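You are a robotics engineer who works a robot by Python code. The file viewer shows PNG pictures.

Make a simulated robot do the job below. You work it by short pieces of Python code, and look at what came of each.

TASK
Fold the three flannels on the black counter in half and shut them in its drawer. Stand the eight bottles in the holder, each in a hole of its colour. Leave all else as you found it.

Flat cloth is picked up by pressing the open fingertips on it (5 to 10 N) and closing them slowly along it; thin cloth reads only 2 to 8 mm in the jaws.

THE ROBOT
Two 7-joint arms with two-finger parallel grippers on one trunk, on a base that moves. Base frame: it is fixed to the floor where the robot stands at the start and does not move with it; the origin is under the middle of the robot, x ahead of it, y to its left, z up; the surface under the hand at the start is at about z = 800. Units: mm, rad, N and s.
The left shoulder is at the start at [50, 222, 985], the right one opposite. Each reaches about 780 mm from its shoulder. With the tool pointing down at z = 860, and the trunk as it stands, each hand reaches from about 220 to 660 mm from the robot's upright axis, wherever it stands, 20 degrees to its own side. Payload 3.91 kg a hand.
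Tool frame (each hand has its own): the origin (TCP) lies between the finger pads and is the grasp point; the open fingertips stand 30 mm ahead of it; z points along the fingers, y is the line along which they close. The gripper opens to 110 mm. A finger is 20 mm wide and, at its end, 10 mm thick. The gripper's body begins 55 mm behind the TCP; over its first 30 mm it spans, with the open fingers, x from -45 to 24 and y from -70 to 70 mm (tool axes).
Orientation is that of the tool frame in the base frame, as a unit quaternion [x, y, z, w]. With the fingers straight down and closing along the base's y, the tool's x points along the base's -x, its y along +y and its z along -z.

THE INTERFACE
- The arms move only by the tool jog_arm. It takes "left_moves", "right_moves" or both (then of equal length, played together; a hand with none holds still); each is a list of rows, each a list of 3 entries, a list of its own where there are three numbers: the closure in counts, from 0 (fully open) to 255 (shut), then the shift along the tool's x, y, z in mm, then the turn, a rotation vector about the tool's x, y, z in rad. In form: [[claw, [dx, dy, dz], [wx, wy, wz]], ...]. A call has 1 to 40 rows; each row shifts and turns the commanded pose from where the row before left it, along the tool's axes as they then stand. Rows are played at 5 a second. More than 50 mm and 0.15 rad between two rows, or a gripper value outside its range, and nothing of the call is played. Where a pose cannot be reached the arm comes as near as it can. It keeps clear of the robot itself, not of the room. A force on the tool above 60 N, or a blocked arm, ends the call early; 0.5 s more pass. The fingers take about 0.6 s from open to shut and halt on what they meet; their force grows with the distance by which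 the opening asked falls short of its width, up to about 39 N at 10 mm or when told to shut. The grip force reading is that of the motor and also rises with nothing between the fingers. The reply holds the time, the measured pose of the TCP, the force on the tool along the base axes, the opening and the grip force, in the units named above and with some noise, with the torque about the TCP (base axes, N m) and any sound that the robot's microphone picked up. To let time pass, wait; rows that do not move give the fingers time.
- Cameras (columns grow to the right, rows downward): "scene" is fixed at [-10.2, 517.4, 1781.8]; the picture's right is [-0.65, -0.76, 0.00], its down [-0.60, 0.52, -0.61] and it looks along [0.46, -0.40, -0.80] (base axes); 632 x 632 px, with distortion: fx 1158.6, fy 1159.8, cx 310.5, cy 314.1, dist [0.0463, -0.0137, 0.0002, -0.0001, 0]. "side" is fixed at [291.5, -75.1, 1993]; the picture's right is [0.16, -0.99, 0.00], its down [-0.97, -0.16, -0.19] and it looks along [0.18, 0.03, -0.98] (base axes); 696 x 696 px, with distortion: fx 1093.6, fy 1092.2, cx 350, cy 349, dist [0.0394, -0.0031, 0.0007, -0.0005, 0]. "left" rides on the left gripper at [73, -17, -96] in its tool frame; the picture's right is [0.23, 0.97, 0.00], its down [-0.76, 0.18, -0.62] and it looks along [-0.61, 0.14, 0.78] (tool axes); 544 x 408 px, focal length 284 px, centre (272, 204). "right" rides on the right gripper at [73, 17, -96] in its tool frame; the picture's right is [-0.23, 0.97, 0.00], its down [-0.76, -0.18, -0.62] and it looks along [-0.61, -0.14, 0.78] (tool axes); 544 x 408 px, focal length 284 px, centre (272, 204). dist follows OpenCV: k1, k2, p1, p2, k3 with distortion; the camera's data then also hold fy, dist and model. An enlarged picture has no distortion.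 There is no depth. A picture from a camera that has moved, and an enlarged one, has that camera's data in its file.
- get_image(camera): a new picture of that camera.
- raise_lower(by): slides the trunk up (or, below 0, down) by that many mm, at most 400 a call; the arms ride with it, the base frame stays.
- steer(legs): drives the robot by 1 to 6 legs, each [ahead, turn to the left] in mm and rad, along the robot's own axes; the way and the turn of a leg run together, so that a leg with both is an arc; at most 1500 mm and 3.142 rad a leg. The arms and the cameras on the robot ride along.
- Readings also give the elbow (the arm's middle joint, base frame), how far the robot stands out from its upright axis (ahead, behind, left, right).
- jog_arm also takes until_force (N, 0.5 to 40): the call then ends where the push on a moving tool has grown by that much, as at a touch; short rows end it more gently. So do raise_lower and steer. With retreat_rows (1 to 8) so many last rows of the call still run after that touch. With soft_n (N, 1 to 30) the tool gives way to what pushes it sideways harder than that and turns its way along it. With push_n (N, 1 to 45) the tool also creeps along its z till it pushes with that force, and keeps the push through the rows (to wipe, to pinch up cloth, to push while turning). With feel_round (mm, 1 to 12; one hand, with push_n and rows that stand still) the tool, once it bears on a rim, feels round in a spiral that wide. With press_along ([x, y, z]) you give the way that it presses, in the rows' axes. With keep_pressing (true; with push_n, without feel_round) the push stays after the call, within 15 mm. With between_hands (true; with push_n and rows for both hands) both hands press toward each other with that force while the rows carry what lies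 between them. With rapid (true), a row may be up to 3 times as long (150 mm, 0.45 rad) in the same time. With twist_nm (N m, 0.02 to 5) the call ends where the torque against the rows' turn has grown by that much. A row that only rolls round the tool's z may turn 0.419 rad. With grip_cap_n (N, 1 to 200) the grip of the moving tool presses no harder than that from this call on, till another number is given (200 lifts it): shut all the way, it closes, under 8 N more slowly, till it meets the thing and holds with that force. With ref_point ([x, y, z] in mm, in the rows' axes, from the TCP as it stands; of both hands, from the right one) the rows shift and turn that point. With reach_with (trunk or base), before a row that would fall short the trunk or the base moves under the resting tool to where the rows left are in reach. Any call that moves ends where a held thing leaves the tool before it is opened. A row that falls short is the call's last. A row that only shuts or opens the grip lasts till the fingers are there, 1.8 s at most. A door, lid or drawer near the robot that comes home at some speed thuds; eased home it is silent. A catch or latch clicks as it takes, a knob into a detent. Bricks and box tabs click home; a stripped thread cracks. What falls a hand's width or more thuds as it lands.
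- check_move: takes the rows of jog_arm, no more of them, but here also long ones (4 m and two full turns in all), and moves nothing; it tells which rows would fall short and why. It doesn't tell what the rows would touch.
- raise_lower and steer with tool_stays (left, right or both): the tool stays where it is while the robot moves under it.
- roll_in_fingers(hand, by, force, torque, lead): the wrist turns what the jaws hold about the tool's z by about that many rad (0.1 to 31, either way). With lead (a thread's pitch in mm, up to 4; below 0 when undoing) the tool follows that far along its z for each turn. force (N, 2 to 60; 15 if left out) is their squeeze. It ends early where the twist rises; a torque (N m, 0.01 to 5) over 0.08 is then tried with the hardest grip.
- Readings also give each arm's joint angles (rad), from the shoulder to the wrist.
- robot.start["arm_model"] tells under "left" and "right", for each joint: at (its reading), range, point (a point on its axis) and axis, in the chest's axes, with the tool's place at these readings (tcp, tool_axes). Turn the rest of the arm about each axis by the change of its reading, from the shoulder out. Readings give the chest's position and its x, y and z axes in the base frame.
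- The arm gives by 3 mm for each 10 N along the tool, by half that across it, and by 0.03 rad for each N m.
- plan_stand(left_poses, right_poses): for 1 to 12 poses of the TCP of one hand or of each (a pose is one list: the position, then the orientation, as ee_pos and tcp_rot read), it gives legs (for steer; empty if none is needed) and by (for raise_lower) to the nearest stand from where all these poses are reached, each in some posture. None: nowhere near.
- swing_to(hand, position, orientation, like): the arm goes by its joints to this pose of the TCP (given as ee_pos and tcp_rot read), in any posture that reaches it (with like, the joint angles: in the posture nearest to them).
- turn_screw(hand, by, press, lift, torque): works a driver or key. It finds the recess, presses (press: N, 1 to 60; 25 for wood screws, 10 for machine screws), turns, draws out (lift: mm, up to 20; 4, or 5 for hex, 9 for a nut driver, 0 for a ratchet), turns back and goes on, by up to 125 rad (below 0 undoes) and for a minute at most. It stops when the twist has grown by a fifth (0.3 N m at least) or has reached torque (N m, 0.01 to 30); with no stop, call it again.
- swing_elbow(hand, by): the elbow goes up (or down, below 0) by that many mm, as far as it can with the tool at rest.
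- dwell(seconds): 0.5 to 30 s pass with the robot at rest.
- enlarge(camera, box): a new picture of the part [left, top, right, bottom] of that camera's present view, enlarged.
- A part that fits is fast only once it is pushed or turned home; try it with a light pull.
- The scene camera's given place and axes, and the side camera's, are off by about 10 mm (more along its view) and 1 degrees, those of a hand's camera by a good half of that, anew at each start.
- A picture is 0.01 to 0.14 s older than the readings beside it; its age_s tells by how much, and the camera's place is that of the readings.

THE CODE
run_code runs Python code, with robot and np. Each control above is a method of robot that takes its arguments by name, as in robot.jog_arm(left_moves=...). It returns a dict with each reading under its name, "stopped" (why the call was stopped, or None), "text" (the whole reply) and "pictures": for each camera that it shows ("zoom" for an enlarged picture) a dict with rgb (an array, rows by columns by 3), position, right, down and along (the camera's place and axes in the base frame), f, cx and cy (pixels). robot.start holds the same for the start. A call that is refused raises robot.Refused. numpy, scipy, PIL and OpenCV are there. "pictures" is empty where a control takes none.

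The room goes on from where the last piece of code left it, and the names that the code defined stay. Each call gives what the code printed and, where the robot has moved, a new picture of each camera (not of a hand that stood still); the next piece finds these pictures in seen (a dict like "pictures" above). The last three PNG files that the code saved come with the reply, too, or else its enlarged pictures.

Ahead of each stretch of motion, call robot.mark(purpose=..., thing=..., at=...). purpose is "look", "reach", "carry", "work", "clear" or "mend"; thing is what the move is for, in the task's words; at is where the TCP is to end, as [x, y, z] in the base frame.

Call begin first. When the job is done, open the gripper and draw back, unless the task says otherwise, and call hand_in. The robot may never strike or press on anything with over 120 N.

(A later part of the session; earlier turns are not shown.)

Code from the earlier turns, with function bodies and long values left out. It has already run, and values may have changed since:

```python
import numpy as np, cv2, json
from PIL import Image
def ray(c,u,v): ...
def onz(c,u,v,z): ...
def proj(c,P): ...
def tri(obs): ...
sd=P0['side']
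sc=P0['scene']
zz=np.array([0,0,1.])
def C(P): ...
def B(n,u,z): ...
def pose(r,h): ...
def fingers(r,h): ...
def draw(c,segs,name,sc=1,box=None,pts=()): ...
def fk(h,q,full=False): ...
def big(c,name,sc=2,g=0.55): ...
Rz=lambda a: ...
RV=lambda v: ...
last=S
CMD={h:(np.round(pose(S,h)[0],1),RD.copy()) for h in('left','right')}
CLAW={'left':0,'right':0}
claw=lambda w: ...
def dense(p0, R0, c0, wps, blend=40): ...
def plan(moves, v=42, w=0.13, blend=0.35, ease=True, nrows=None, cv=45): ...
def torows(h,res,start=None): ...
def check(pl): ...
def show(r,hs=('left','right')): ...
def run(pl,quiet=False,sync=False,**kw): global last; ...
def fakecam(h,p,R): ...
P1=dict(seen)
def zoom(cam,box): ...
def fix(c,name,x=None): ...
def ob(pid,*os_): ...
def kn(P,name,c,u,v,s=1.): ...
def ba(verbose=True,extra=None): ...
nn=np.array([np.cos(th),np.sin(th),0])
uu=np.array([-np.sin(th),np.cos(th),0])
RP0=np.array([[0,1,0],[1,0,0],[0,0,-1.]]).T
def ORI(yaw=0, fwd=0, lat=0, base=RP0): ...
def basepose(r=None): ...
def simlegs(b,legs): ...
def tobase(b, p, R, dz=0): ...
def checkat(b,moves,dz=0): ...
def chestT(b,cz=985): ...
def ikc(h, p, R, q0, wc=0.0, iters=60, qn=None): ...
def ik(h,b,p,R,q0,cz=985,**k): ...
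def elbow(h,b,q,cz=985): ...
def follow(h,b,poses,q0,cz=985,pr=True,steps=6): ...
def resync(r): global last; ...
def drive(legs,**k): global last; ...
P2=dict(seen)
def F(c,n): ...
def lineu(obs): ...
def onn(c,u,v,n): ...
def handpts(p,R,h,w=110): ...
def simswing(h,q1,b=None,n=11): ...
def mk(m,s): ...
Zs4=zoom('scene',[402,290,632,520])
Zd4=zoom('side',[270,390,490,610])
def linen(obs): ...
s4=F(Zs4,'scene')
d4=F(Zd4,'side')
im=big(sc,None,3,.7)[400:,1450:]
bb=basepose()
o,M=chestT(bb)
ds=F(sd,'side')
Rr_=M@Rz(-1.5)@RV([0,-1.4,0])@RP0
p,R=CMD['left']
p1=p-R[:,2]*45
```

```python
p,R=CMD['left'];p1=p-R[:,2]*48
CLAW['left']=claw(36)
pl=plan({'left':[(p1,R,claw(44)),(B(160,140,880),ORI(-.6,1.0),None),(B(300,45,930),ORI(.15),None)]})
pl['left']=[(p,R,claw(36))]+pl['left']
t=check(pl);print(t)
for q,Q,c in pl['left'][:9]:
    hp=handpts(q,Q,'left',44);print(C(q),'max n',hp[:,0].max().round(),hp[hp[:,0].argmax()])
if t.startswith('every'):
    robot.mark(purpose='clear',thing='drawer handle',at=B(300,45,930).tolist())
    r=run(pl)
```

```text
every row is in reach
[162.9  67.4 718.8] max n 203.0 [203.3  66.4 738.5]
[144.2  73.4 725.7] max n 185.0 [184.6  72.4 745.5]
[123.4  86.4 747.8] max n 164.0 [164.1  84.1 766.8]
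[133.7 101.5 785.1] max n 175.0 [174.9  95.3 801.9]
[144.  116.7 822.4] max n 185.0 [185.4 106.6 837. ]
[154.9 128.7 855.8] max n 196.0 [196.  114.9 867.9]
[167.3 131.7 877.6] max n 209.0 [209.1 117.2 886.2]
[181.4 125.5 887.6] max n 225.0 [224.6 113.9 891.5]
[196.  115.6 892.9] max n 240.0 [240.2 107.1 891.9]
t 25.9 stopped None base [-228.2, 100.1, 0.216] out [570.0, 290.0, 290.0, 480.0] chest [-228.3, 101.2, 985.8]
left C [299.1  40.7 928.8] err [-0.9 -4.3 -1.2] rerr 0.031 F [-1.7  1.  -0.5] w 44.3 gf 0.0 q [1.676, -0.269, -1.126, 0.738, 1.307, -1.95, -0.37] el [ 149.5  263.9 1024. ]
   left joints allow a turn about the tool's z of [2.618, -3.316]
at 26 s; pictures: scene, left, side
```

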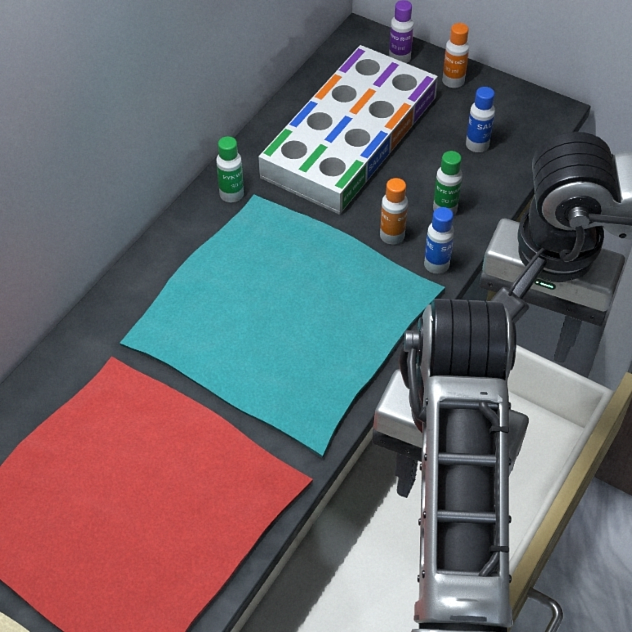

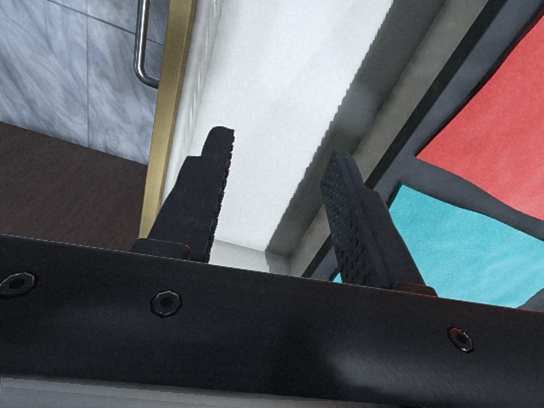

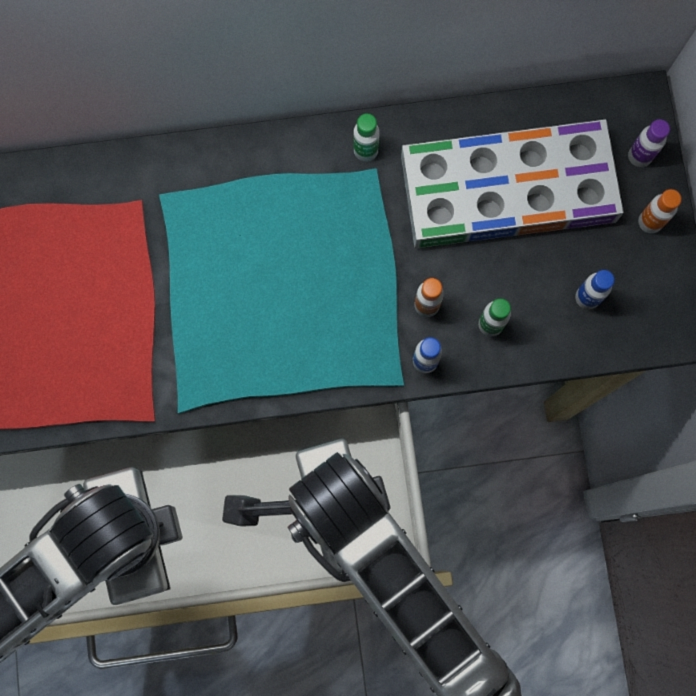

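```python
resync(last)
def seqs(nc,uR,uL,du,lat=0,lat2=0):
    out={}
    for h,u in(('right',uR),('left',uL)):
        O=ORI(lat=lat);O2=ORI(lat=lat2);off=-O[:,2]*30
        out[h]=[(B(nc-20,u,850)+off,O),(B(nc,u,800)+off,O),(B(nc-10,u,935)+off,O),(B(400,u+du,900),O2),(B(398,u+du,825),O2),(B(330,u+du,750),O2),(B(275,u+du,730),O2),(B(300,u+du,860),O2)]
    return out
for dz in(0,80):
  for nm,b2,a in[('teal',(32,158,-.25),(555,-208,-28,22,-.1)),('teal',(32,158,-.25),(555,-208,-28,22,0)),('red',(32,158,.25),(557,65,245,60)),('red',(32,158,0),(557,65,245,60)),('red-on-teal',(32,158,-.25),(557,65,245,-250)),('beige',(32,158,.25),(558,337,517,-212,0)),('beige',(32,158,.25),(558,337,517,-212,.1))]:
    print(dz,nm,b2,a[-1],checkat(b2,seqs(*a),dz)[:420].replace('with reach_with the robot looks for a place from which the rows are in reach',''))
```

```text
0 teal (32, 158, -0.25) -0.1 every row is in reach
0 teal (32, 158, -0.25) 0 left hand would fall short: row 3 (row 3: joint 2 at its end (1 is at the shoulder); short by 7.0 mm and 0.0 rad; another posture of the arm reaches the last pose; )
0 red (32, 158, 0.25) 60 every row is in reach
0 red (32, 158, 0) 60 left hand would fall short: row 8 (row 8: joint 4 at its end (1 is at the shoulder); short by 133.0 mm and 0.0 rad; another posture of the arm reaches the last pose; )
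0 red-on-teal (32, 158, -0.25) -250 every row is in reach
0 beige (32, 158, 0.25) 0 every row is in reach
0 beige (32, 158, 0.25) 0.1 every row is in reach
80 teal (32, 158, -0.25) -0.1 every row is in reach
80 teal (32, 158, -0.25) 0 every row is in reach
80 red (32, 158, 0.25) 60 every row is in reach
80 red (32, 158, 0) 60 every row is in reach
80 red-on-teal (32, 158, -0.25) -250 every row is in reach
80 beige (32, 158, 0.25) 0 every row is in reach
80 beige (32, 158, 0.25) 0.1 every row is in reach
at 26 s; pictures: scene, side
```

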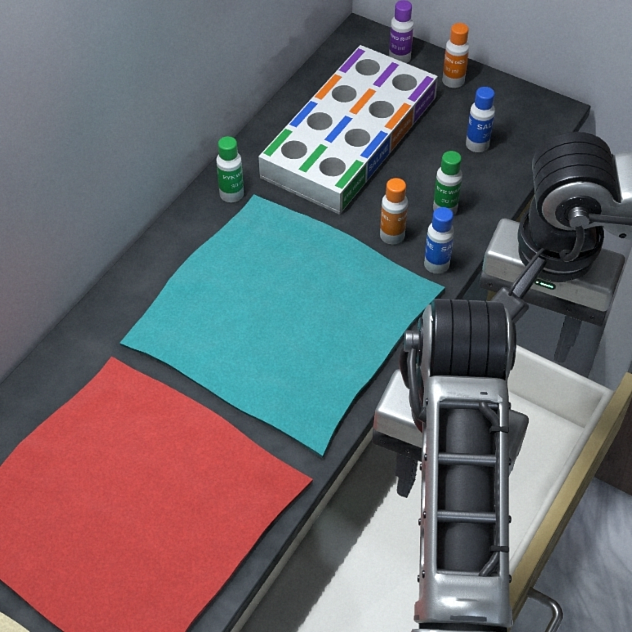

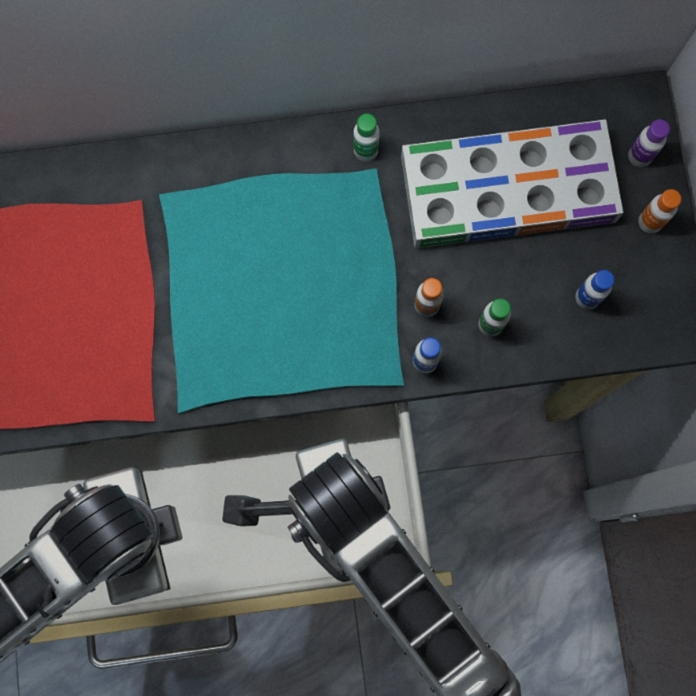

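```python
def projv(c,P):
    P=P-c['position'];w=P@c['along'];x=P@c['right']/w;y=P@c['down']/w
    if c.get('dist') is not None:
        k1,k2,p1,p2,k3=c['dist'];r2=x*x+y*y;s=1+k1*r2+k2*r2*r2
        x,y=x*s+2*p1*x*y+p2*(r2+2*x*x),y*s+p1*(r2+2*y*y)+2*p2*x*y
    return np.where(w>1,c['cx']+c['f']*x,-9),np.where(w>1,c['cy']+c.get('fy',c['f'])*y,-9)
def ortho(c,z,nr,ur,s=2,grid=50,g=.8):
    N,U=np.meshgrid(np.arange(nr[1],nr[0],-1/s),np.arange(ur[1],ur[0],-1/s),indexing='ij')
    x,y=projv(c,N[...,None]*nn+U[...,None]*uu+z*zz)
    im=cv2.remap(np.ascontiguousarray(c['rgb']),x.astype(np.float32),y.astype(np.float32),cv2.INTER_LINEAR)
    raw=im.copy();im=(255*(im/255.)**g).astype(np.uint8)
    if grid:
        for n in range(int(np.ceil(nr[0]/grid))*grid,int(nr[1]),grid):
            r_=int((nr[1]-n)*s);im[min(r_,im.shape[0]-1),::4]=255;cv2.putText(im,str(n),(2,r_-2),0,.4,(255,255,0))
        for u in range(int(np.ceil(ur[0]/grid))*grid,int(ur[1]),grid):
            c_=int((ur[1]-u)*s);im[::4,min(c_,im.shape[1]-1)]=255;cv2.putText(im,str(u),(c_+2,12),0,.4,(255,255,0))
    return im,raw,N,U
def cmask(raw,col):
    h=cv2.cvtColor(raw,cv2.COLOR_RGB2HSV).astype(int);H,Sa,V=h[...,0],h[...,1],h[...,2]
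    m={'teal':(abs(H-90)<9)&(Sa>90)&(V>70),'red':((H<8)|(H>170))&(Sa>90)&(V>70),'beige':(abs(H-28)<16)&(Sa>12)&(V>110)}[col]
    return cv2.morphologyEx(m.astype(np.uint8),cv2.MORPH_OPEN,np.ones((5,5)))>0
def outline(c,col,z,nr,ur,us):
    im,raw,N,U=ortho(c,z,nr,ur);m=cmask(raw,col)
    for u in us:
        j=np.argmin(abs(U[0]-u));v=N[m[:,j],j]
        if len(v):print(col,'u',u,'n %.0f..%.0f mid %.1f'%(v.min(),v.max(),(v.min()+v.max())/2))
    for n in(450,500,556,610,665):
        i=np.argmin(abs(N[:,0]-n));v=U[i,m[i]]
        if len(v):print('   n',n,'u %.0f..%.0f'%(v.min(),v.max()),end=';')
    print();return im
a=outline(F(P2['side'],'side'),'teal',805.5,(400,720),(-280,20),(-232,-208,-160,-118,-75,-28,-4))
b_=outline(F(P2['scene'],'scene'),'red',805.5,(400,720),(10,310),(42,65,110,155,200,245,268))
outline(F(P2['side'],'side'),'red',805.5,(400,720),(10,310),(42,65,110,155,180))
c_=outline(F(P1['left'],'left'),'beige',805.5,(400,720),(280,580),(312,337,380,427,470,517,542))
outline(F(P1['left'],'left'),'red',805.5,(400,720),(10,310),(200,245,268))
Image.fromarray(np.hstack([c_,b_,a])).save('a.png')
robot.mark(purpose='reach',thing='teal flannel',at=B(555,-118,835).tolist())
r=robot.raise_lower(by=80);resync(r)
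r=drive([[110,.2],[110,-.372]])
```

```text
teal u -232 n 430..682 mid 556.2
teal u -208 n 434..682 mid 557.8
teal u -160 n 438..686 mid 562.2
teal u -118 n 438..691 mid 564.2
teal u -75 n 440..688 mid 564.0
teal u -28 n 438..684 mid 561.5
teal u -4 n 435..684 mid 559.5
   n 450 u -237..10;   n 500 u -240..9;   n 556 u -246..8;   n 610 u -246..4;   n 665 u -242..6;
red u 42 n 428..679 mid 553.2
red u 65 n 431..680 mid 555.5
red u 110 n 436..686 mid 561.5
red u 155 n 438..692 mid 564.8
red u 200 n 440..676 mid 558.2
red u 245 n 475..636 mid 555.8
red u 268 n 512..616 mid 564.0
   n 450 u 36..230;   n 500 u 32..260;   n 556 u 24..279;   n 610 u 24..273;   n 665 u 25..213;
red u 42 n 427..678 mid 552.8
red u 65 n 431..679 mid 555.0
red u 110 n 436..686 mid 561.0
red u 155 n 437..691 mid 564.0
red u 180 n 438..690 mid 564.0
   n 450 u 36..202;   n 500 u 32..198;   n 556 u 24..194;   n 610 u 24..190;   n 665 u 26..186;
beige u 312 n 478..684 mid 580.8
beige u 337 n 462..682 mid 572.0
beige u 380 n 438..686 mid 562.2
beige u 427 n 437..692 mid 564.2
beige u 470 n 438..688 mid 563.2
beige u 517 n 436..684 mid 560.2
beige u 542 n 432..682 mid 557.2
   n 450 u 357..552;   n 500 u 302..550;   n 556 u 296..550;   n 610 u 298..547;   n 665 u 302..549;
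red u 200 n 547..690 mid 618.5
red u 245 n 519..684 mid 601.2
red u 268 n 505..688 mid 596.8
   n 500 u 276..282;   n 556 u 186..280;   n 610 u 98..275;   n 665 u 72..275;
t 30.1 stopped None base [-18.8, 159.7, 0.042] out [570.0, 290.0, 290.0, 480.0] chest [-20.6, 160.1, 1063.8]
left C [ 486.3  -46.7 1008.1] err [-0.6 -0.3  0.4] rerr 0.000 F [-1.1 -0.1  0.1] w 44.3 gf 0.1 q [1.682, -0.265, -1.136, 0.738, 1.319, -1.944, -0.37] el [ 377.6  199.5 1104. ]
right C [ 453.2 -234.5 1009.9] err [-0.2  0.9  0.6] rerr 0.001 F [-2.2 -1.1 -2.1] w 45.0 gf 0.0 q [1.82, 0.766, -1.51, 1.342, -1.442, 1.836, -1.203] el [ 184.8 -309.4 1121. ]
base C [26.996, 159.146, -0.253] planned [30.178, 158.856, -0.25]
at 30 s; pictures: scene, right, left, side, a.png
```

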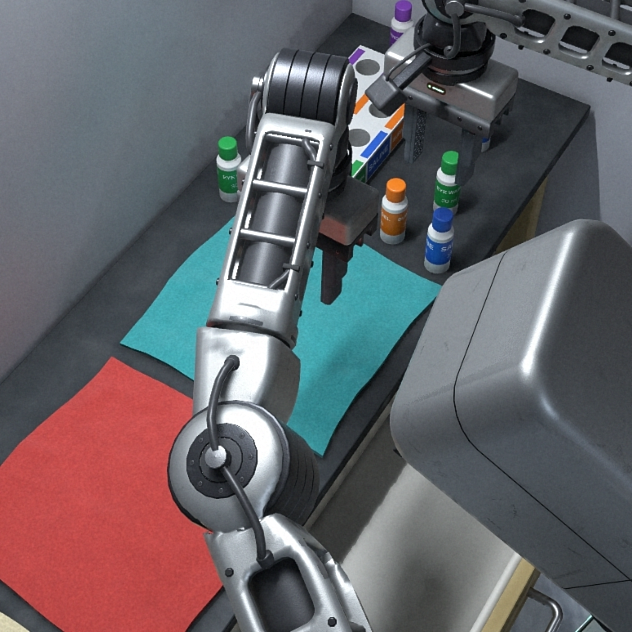

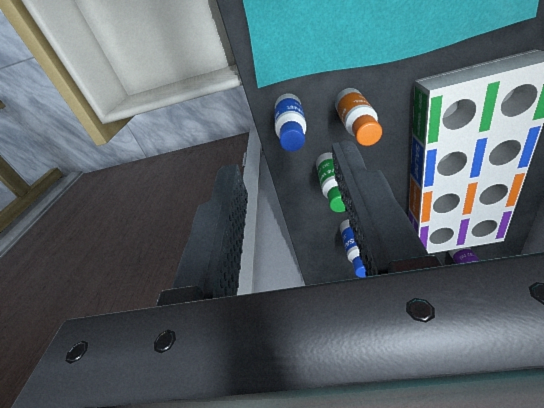

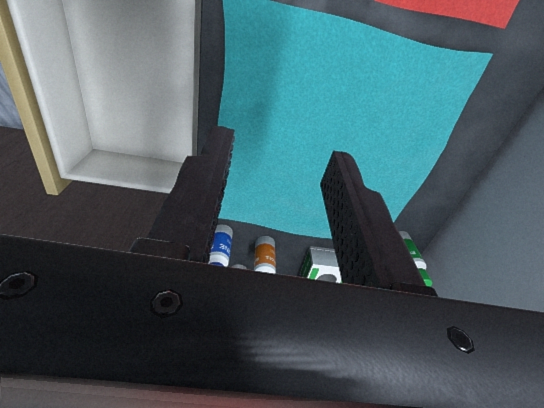

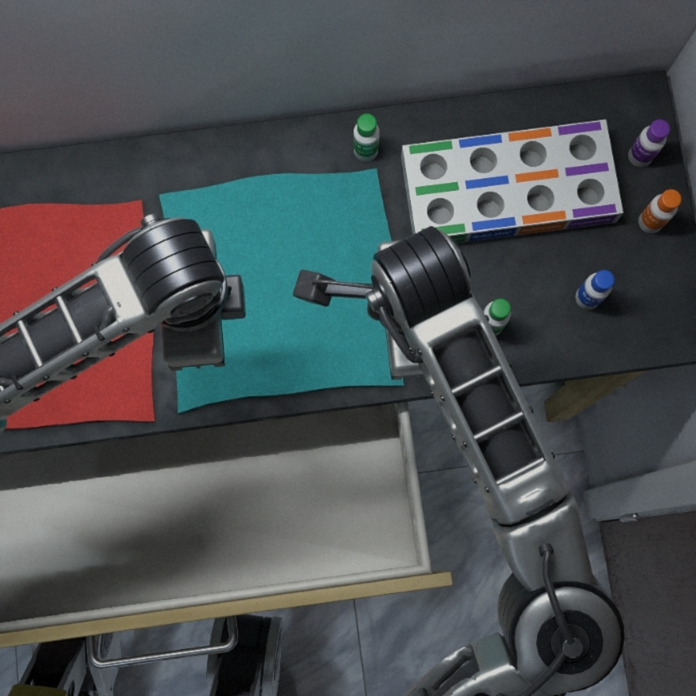

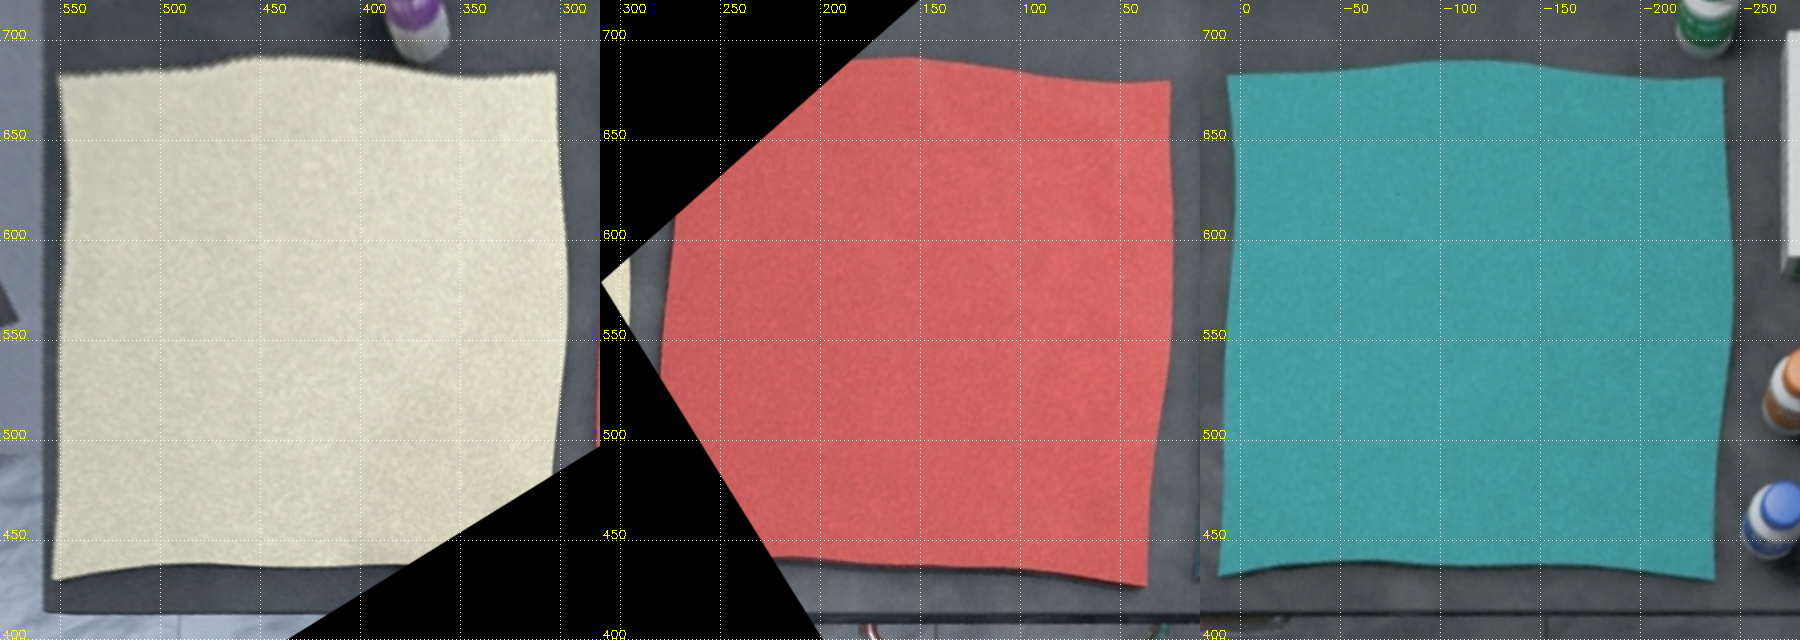

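```python
P5=dict(seen);resync(last)
ZR5b=zoom('right',[400,50,544,266]);ZR5c=zoom('right',[260,75,420,195])
O=ORI(lat=-0.03)
tg={'right':(557,-207),'left':(559,-27)}
def above(h,z,O=O,dn=0): return B(tg[h][0]+dn,tg[h][1],z)-O[:,2]*30
pl=plan({h:[(above(h,880,dn=-10),O,claw(44)),(above(h,809),O,claw(44))] for h in('left','right')},v=36)
t=check(pl);print(t)
print(checkat(basepose(),seqs(557,-207,-27,22,-.03)))
if t.startswith('every'):
    robot.mark(purpose='reach',thing='teal flannel',at=above('right',803).tolist())
    r=run(pl)
```

```text
every row is in reach
every row is in reach
t 32.1 stopped None base [-18.4, 159.8, 0.042] out [660.0, 290.0, 290.0, 370.0] chest [-20.3, 160.4, 1063.9]
left C [559.3 -25.5 838.7] err [ 0.3  0.6 -0.3] rerr 0.003 F [-1.4  0.5  1.8] w 44.3 gf 0.0 q [1.435, -0.213, -1.342, 0.546, 1.297, -1.566, -0.576] el [ 386.5  211.5 1029. ]
right C [ 557.6 -205.9  839.1] err [0.6 0.2 0.1] rerr 0.002 F [-2.2 -1.1 -0.8] w 45.0 gf 0.2 q [1.522, 0.379, -1.606, 0.799, -1.597, 1.508, -1.4] el [ 271.3 -228.  1049. ]
   left joints allow a turn about the tool's z of [2.443, -3.491]
   right joints allow a turn about the tool's z of [4.363, -1.571]
at 32 s; pictures: scene, right, left, side, 104_zoom.png, 105_zoom.png
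```

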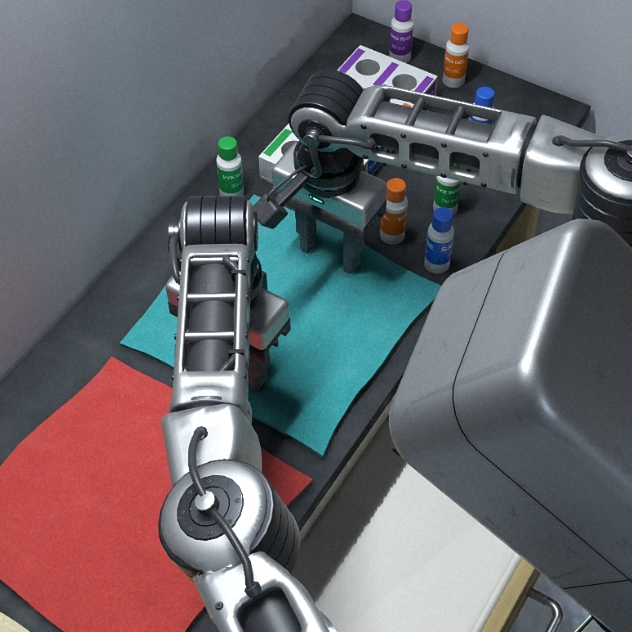

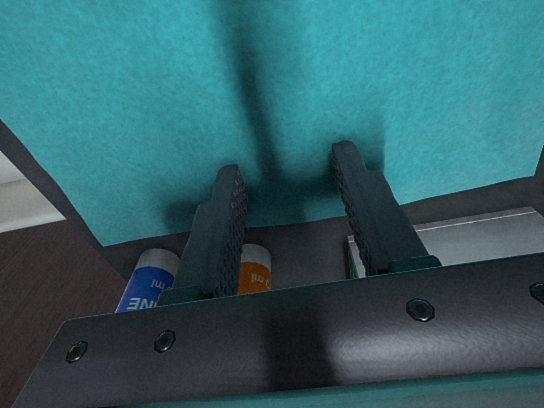

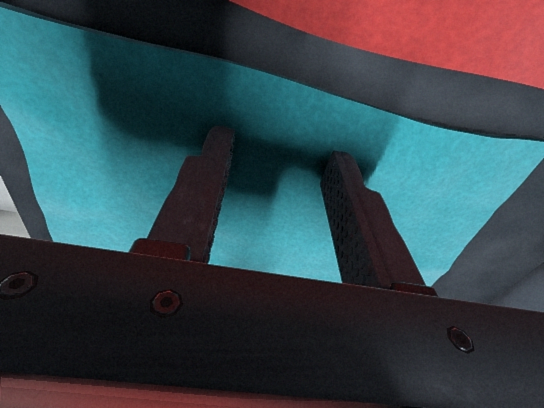

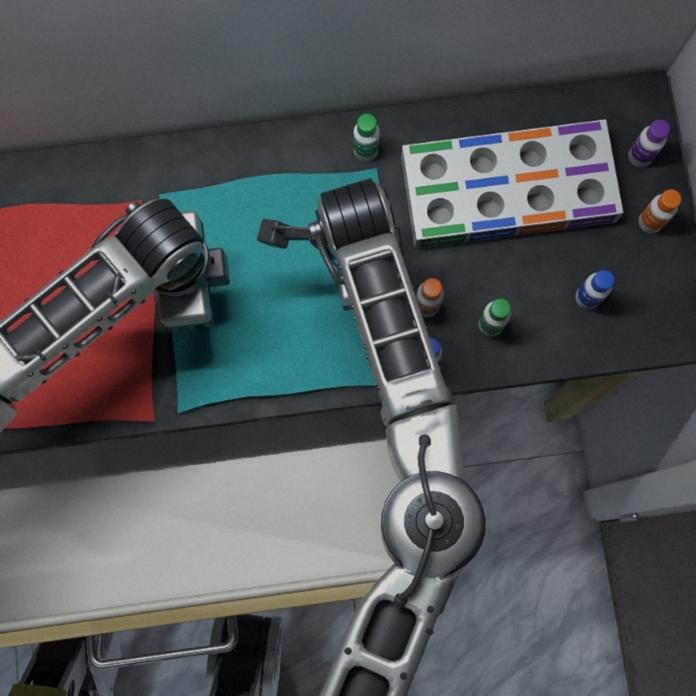

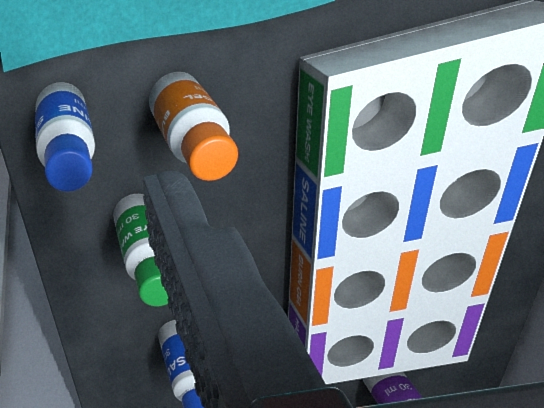

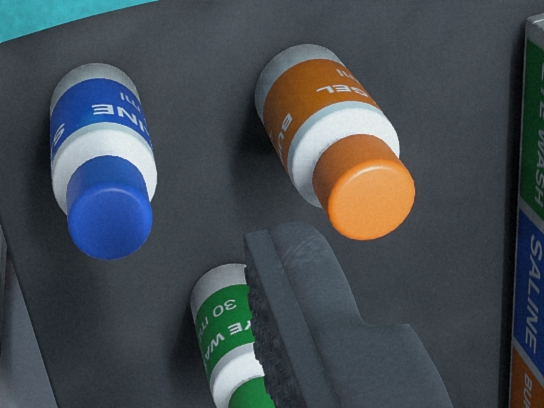

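```python
robot.mark(purpose='work',thing='teal flannel',at=above('right',802).tolist())
def still(cl): return {h:[(*CMD[h],c) for c in cl] for h in('left','right')}
r=run(still([claw(44)]*4),push_n=7);print(r['text'][:200])
zs=[r[h+'_ee_pos'][2] for h in('left','right')]
if not r['stopped'] and max(zs)<836:
    r=run(still([claw(w) for w in(39,34,29,24,19,14,7,0,0)]),push_n=7);print(r['text'][:200])
```

```text
t 33.4 stopped None base [-18.4, 159.8, 0.042] out [660.0, 290.0, 290.0, 370.0] chest [-21.1, 160.5, 1063.9]
left C [559.2 -25.8 834.7] err [ 0.2  0.3 -4.3] rerr 0.002 F [-1.1  0.5  2.5] w 44.3 gf 0.0 q [1.428, -0.222, -1.344, 0.529, 1.292, -1.557, -0.585] el [ 384.7  208.9 1028. ]
right C [ 557.5 -206.2  833.4] err [ 0.5 -0.1 -5.6] rerr 0.006 F [-2.8 -1.6  6.7] w 43.1 gf 0.2 q [1.51, 0.38, -1.606, 0.801, -1.602, 1.491, -1.4] el [ 271. -229. 1046.]
   left_mean force [-0.95, 0.1, 1.91]
   right_mean force [-2.12, -2.02, 3.4]
   left joints allow a turn about the tool's z of [2.443, -3.665]
   right joints allow a turn about the tool's z of [4.363, -1.571]
t: 33.4
left_ee_pos: [542.4, 138.4, 834.7]
left_tcp_rot: [0.595, 0.803, -0.008, 0.012]
left_ft_force: [-1.2, 0.2, 2.5]
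left_mean force: [-0.95, 0.1, 1.91]
left_torque: [0.16, -0.21, 0.12]
left_gripper
t 41.8 stopped None base [-18.4, 159.8, 0.042] out [660.0, 290.0, 290.0, 370.0] chest [-21.3, 160.6, 1063.9]
left C [558.5 -26.3 833.4] err [-0.5 -0.2 -5.6] rerr 0.006 F [-0.3 -0.   7.2] w 5.1 gf 10.7 q [1.421, -0.213, -1.34, 0.55, 1.286, -1.552, -0.574] el [ 386.5  211.5 1026. ]
right C [ 557.3 -205.7  833.5] err [ 0.3  0.4 -5.5] rerr 0.005 F [-1.6 -0.4  6.3] w 8.2 gf 4.8 q [1.51, 0.38, -1.606, 0.801, -1.604, 1.492, -1.398] el [ 271.2 -228.  1046. ]
   left_mean force [-0.53, -0.11, 7.05]
   right_mean force [-1.43, -0.96, 7.0]
   left joints allow a turn about the tool's z of [2.443, -3.665]
   right joints allow a turn about the tool's z of [4.363, -1.571]
t: 41.8
left_ee_pos: [541.9, 137.8, 833.4]
left_tcp_rot: [0.595, 0.803, -0.007, 0.014]
left_ft_force: [-0.3, -0.1, 7.2]
left_mean force: [-0.53, -0.11, 7.05]
left_torque: [0.02, 0.01, 0.11]
left_gripp
at 42 s; pictures: scene, right, left, side
```

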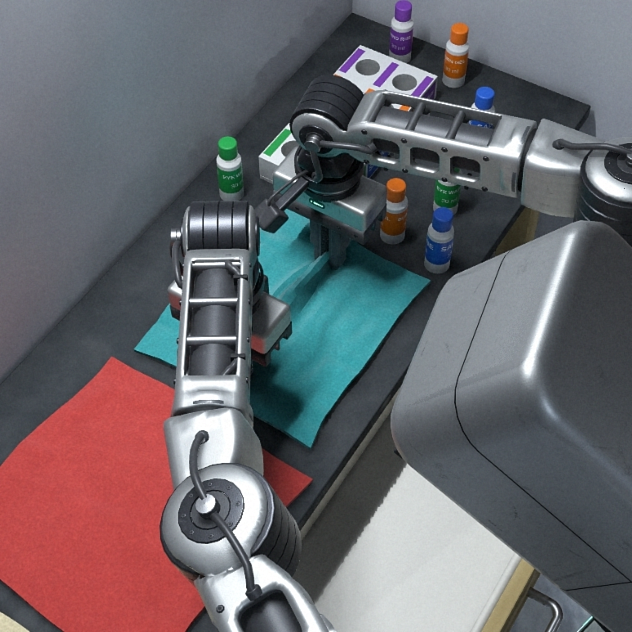

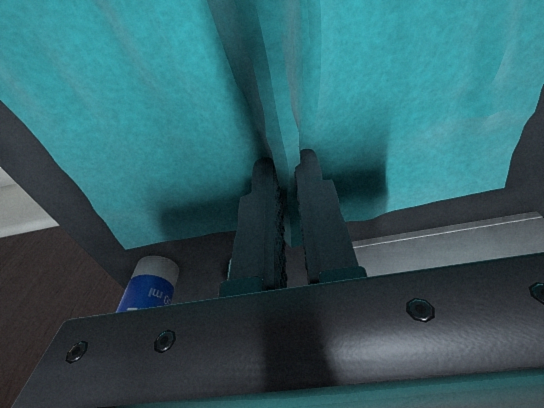

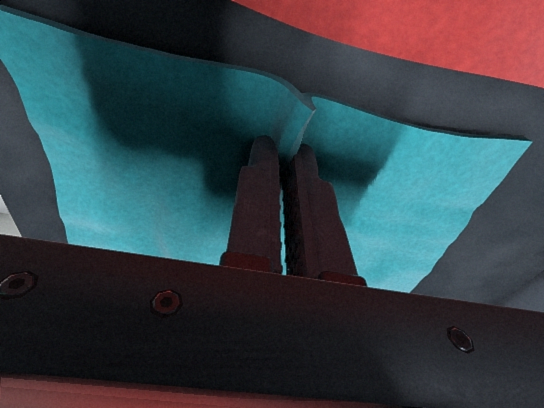

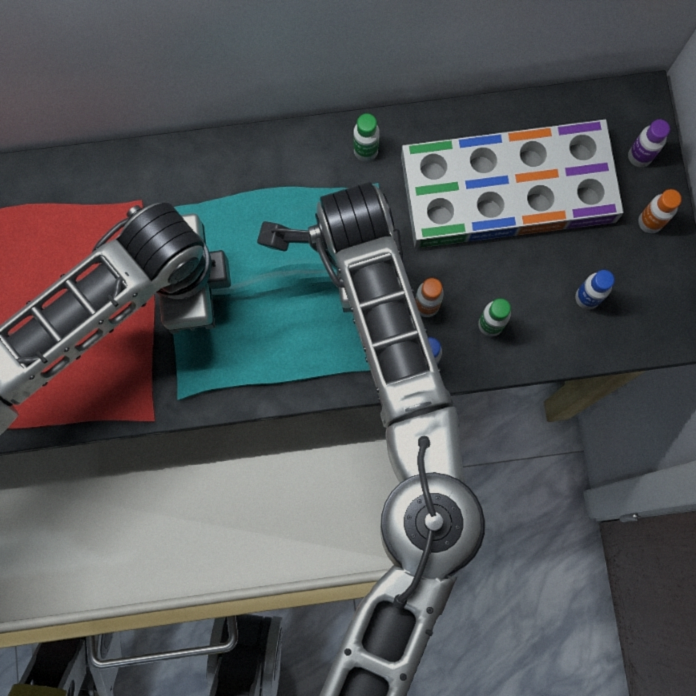

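```python
P6=dict(seen)
outline(F(P6['side'],'side'),'teal',805.5,(400,720),(-280,20),(-190,-160,-118,-75,-45,-10))
for h in('left','right'):
    p,R=pose(last,h);CMD[h]=(p+R[:,2]*1.5,CMD[h][1])
robot.mark(purpose='work',thing='teal flannel',at=above('right',925).tolist())
pl={h:[(CMD[h][0]+zz*d,O,255) for d in(3,10,22,38,56,74,92,108,120,126)] for h in('left','right')}
r=run(pl)
```

```text
teal u -190 n 452..666 mid 559.0
teal u -160 n 453..670 mid 561.5
teal u -118 n 452..675 mid 563.5
teal u -75 n 454..672 mid 562.8
teal u -45 n 454..669 mid 561.5
teal u -10 n 451..666 mid 558.8
   n 450 u -4..10;   n 500 u -194..-40;   n 556 u -132..-67;   n 610 u -100..-31;   n 665 u -199..-10;
t 44.3 stopped None base [-18.4, 159.8, 0.042] out [660.0, 290.0, 290.0, 370.0] chest [-20.2, 160.3, 1063.8]
left C [559.3 -26.7 956. ] err [ 0.8 -0.4 -1.9] rerr 0.004 F [-0.5 -0.7  0.4] w 4.9 gf 10.8 q [1.644, -0.258, -1.223, 0.461, 1.321, -1.752, -0.611] el [ 380.8  199.6 1091. ]
right C [ 557.  -206.7  954.2] err [-0.3 -0.9 -3.8] rerr 0.002 F [-2.2 -0.3 -1.7] w 4.4 gf 32.6 q [1.712, 0.361, -1.56, 0.761, -1.555, 1.71, -1.424] el [ 271.8 -223.  1104. ]
   left joints allow a turn about the tool's z of [2.269, -3.665]
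   right joints allow a turn about the tool's z of [4.363, -1.571]
at 44 s; pictures: scene, right, left, side
```

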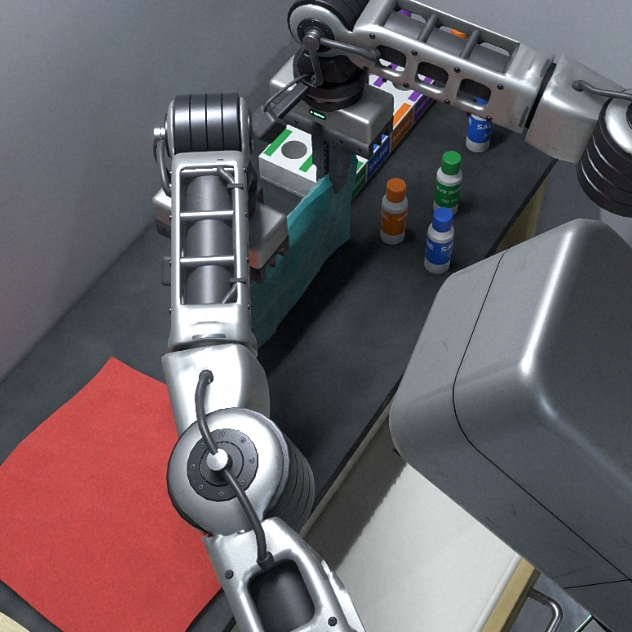

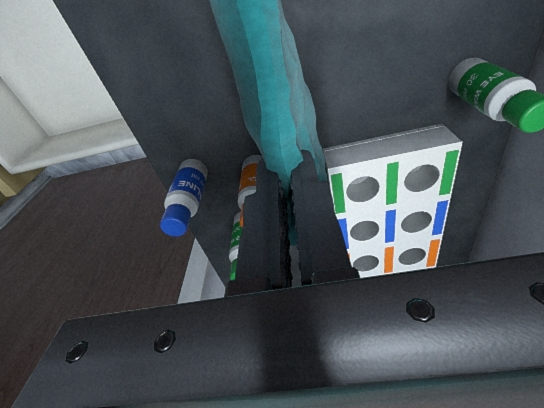

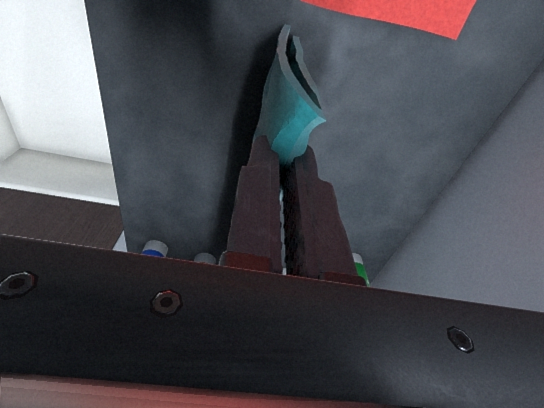

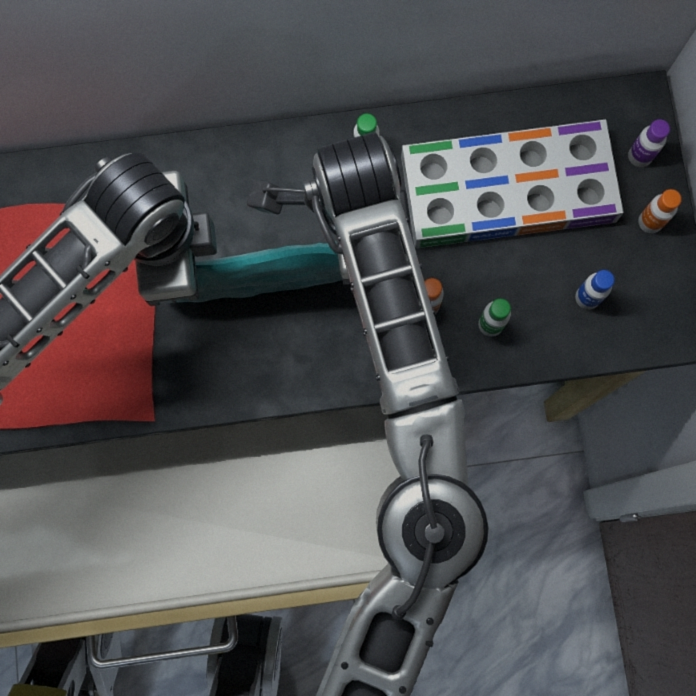

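```python
P7=dict(seen)
print('bottom corner',C(onn(F(P7['scene'],'scene'),350,241,553)),C(onn(F(P7['scene'],'scene'),262,343,553)))
def zsync():
    for h in('left','right'): CMD[h]=(pose(last,h)[0],CMD[h][1])
zsync()
def tip(n,u,z,O): return B(n,u,z)-O[:,2]*30
def laypath(us,zf,L=114,n0=400,nend=283,via=None,O2=None):
    O2=ORI() if O2 is None else O2;out={}
    for h,u in us.items():
        w=[] if via is None else [(tip(via[0],via[1][h],via[2],O2),O2,255)]
        w+=[(tip(n0+4,u,925,O2),O2,255),(tip(n0,u,zf+L+8,O2),O2,255)]
        out[h]=w
    a=plan(out,v=32,blend=.5)
    # even, slow laying: a little outside the 45 degree line, so the cloth stays drawn
    for h,u in us.items():
        a[h]+=[(tip(n0-dn,u,zf+L-dz,O2),O2,255) for dn,dz in LAY]
    return a
LAY=[(5,4),(14,14),(26,26),(40,39),(55,52),(70,65),(84,77),(97,87),(108,95),(115,99),(118,100)]
us={'right':-182,'left':-2}
pl=laypath(us,691,via=(490,{'right':-188,'left':-8},930))
t=check(pl);print(len(pl['left']),t)
if t.startswith('every'):
    robot.mark(purpose='carry',thing='teal flannel',at=pl['right'][-1][0].tolist())
    r=run(pl)
```

```text
bottom corner [ 553.  -243.5  800.9] [553.  -66.2 814. ]
21 every row is in reach
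t 51.3 stopped None base [-18.4, 159.8, 0.042] out [390.0, 290.0, 290.0, 550.0] chest [-20.3, 160.3, 1063.8]
right C [ 281.8 -181.9  734.6] err [-0.2  0.1 -0.4] rerr 0.003 F [-1.1  0.1 -1.3] w 4.4 gf 32.8 q [1.269, 1.175, -1.751, 2.136, -1.93, 1.255, -0.792] el [  74.7 -358.4 1021. ]
left C [281.7  -2.  734.7] err [-0.3  0.  -0.3] rerr 0.005 F [ 1.5 -1.1  1.8] w 4.9 gf 10.6 q [1.21, -0.035, -1.724, 1.7, 1.189, -1.485, 0.461] el [391.8 263.2 956. ]
   left joints allow a turn about the tool's z of [3.491, -2.967]
   right joints allow a turn about the tool's z of [3.84, -2.269]
at 51 s; pictures: scene, right, left, side
```

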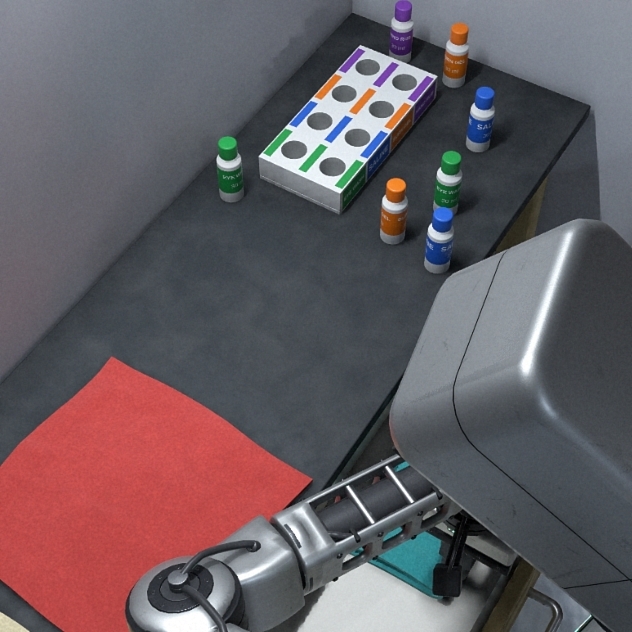

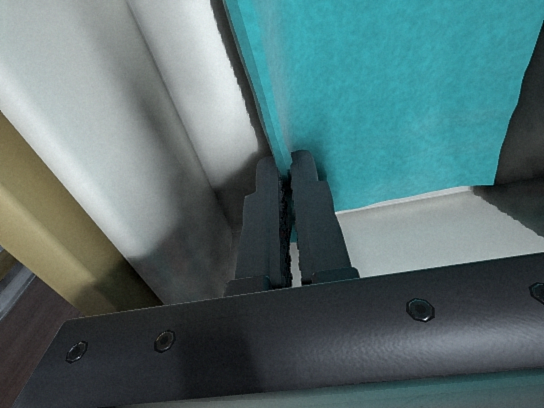

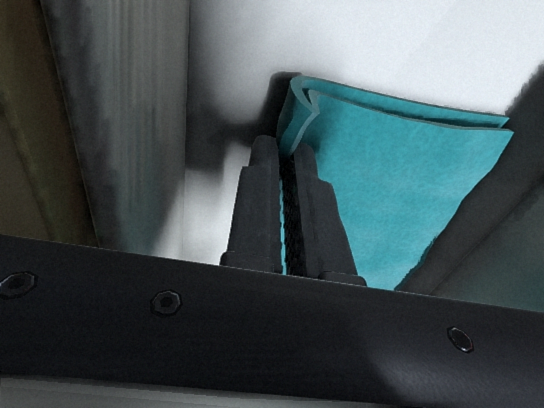

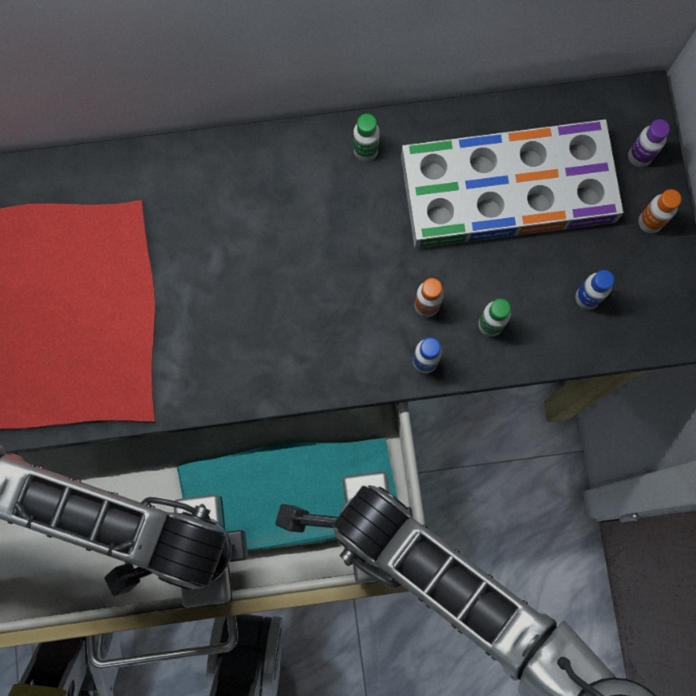

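```python
def release(us,n,z,top=(320,865),w=22):
    O2=ORI();pl={}
    for h,u in us.items():
        pl[h]=[(tip(n-5,u,z+2,O2),O2,255),(tip(n-11,u,z+4,O2),O2,claw(w)),(tip(n-14,u,z+8,O2),O2,claw(w)),(tip(n-14,u,z+22,O2),O2,claw(w)),(tip(n-12,u,z+48,O2),O2,claw(w))]
    old=dict(CMD);oc=dict(CLAW)
    for h in us: CMD[h]=pl[h][-1][:2];CLAW[h]=claw(w)
    b_=plan({h:[(tip(n-4,u,800,O2),O2,claw(w)),(tip(top[0],u,top[1],O2),O2,claw(44))] for h,u in us.items()},v=38)
    CMD.update(old);CLAW.update(oc)
    return {h:pl[h]+b_[h] for h in us}
pl=release(us,282,705);t=check(pl);print(t)
if t.startswith('every'):
    robot.mark(purpose='clear',thing='teal flannel',at=pl['right'][-1][0].tolist())
    r=run(pl)
```

```text
every row is in reach
t 53.6 stopped None base [-18.4, 159.8, 0.042] out [430.0, 290.0, 290.0, 550.0] chest [-20.4, 160.3, 1063.9]
right C [ 319.4 -181.3  895.3] err [-0.6  0.7  0.3] rerr 0.004 F [-2.7 -0.  -1.4] w 44.1 gf 0.1 q [1.606, 1.143, -1.532, 2.124, -1.525, 1.62, -0.84] el [  91.5 -358.3 1070. ]
left C [319.9  -1.1 895.7] err [-0.1  0.9  0.7] rerr 0.003 F [-0.6  0.1 -0.2] w 44.1 gf 0.0 q [1.473, 0.0, -1.412, 1.735, 1.499, -1.742, 0.403] el [ 413.2  268.1 1038. ]
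   left joints allow a turn about the tool's z of [3.316, -2.618]
   right joints allow a turn about the tool's z of [3.84, -2.094]
at 54 s; pictures: scene, right, left, side
```

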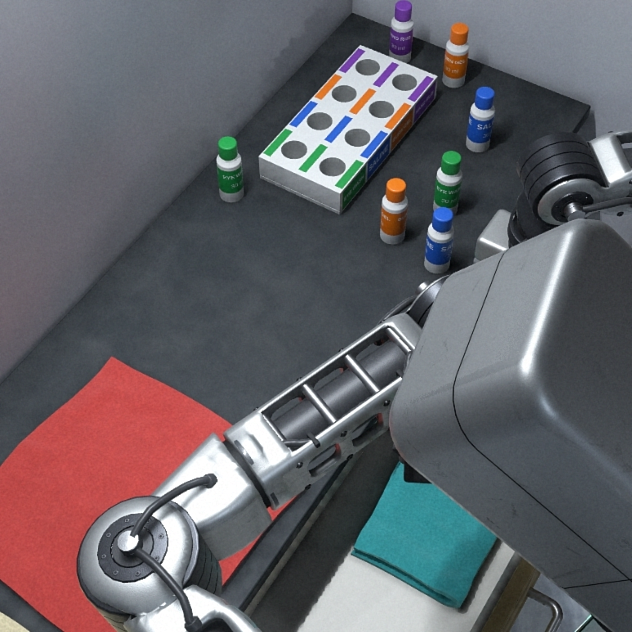

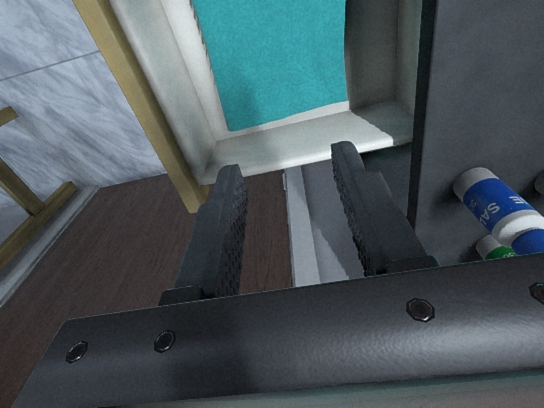

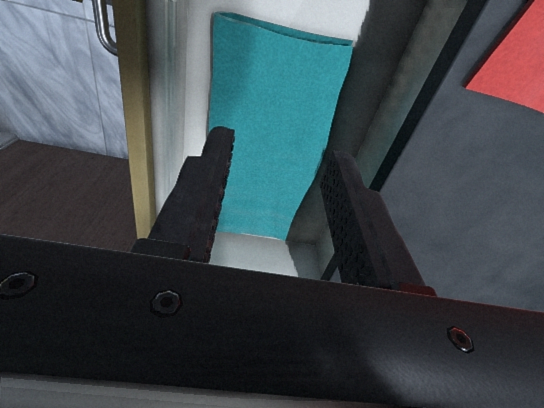

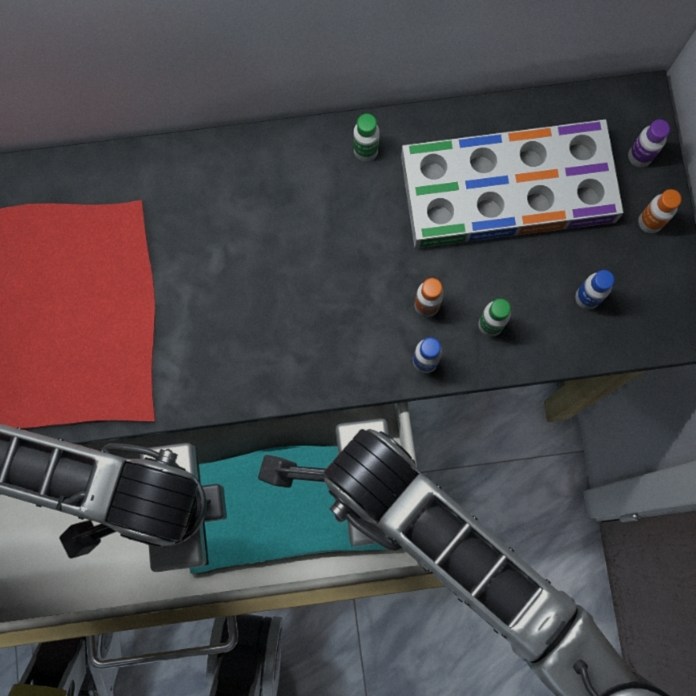

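```python
P8=dict(seen)
outline(F(P8['left'],'left'),'teal',699,(240,430),(-240,60),(-200,-150,-90,-30,20))
bb=basepose();o,M=chestT(bb,last['chest position'][2])
Rr_=M@Rz(-1.5)@RV([0,-1.2,0])@RP0
for z in(706,660):
  for x_ in(170,140):
    print(z,x_,robot.check_move(left_moves=torows('left',[(o+M@[300,20,-250],M@Rz(-.8)@RV([0,-.8,0])@RP0,0),(o+M@[260,20,z-o[2]],Rr_,0),(o+M@[x_,20,z-o[2]],Rr_,0)]))['text'][:130])
```

```text
teal u -200 n 286..383 mid 334.2
teal u -150 n 288..385 mid 336.2
teal u -90 n 290..390 mid 340.5
teal u -30 n 262..386 mid 323.8
teal u 20 n 258..383 mid 320.8

706 170 left hand would fall short: row 3 (row 3: the arm would meet the robot's body; short by 16.0 mm and 0.0 rad; the last pose is in r
706 140 left hand would fall short: row 3 (row 3: the arm would meet the robot's body; short by 45.0 mm and 0.0 rad; no clear posture reac
660 170 left hand would fall short: row 3 (row 3: the arm would meet the robot's body; short by 37.0 mm and 0.0 rad; the last pose is in r
660 140 left hand would fall short: row 3 (row 3: the arm would meet the robot's body; short by 66.0 mm and 0.0 rad; no clear posture reac
at 54 s; pictures: scene, side
```

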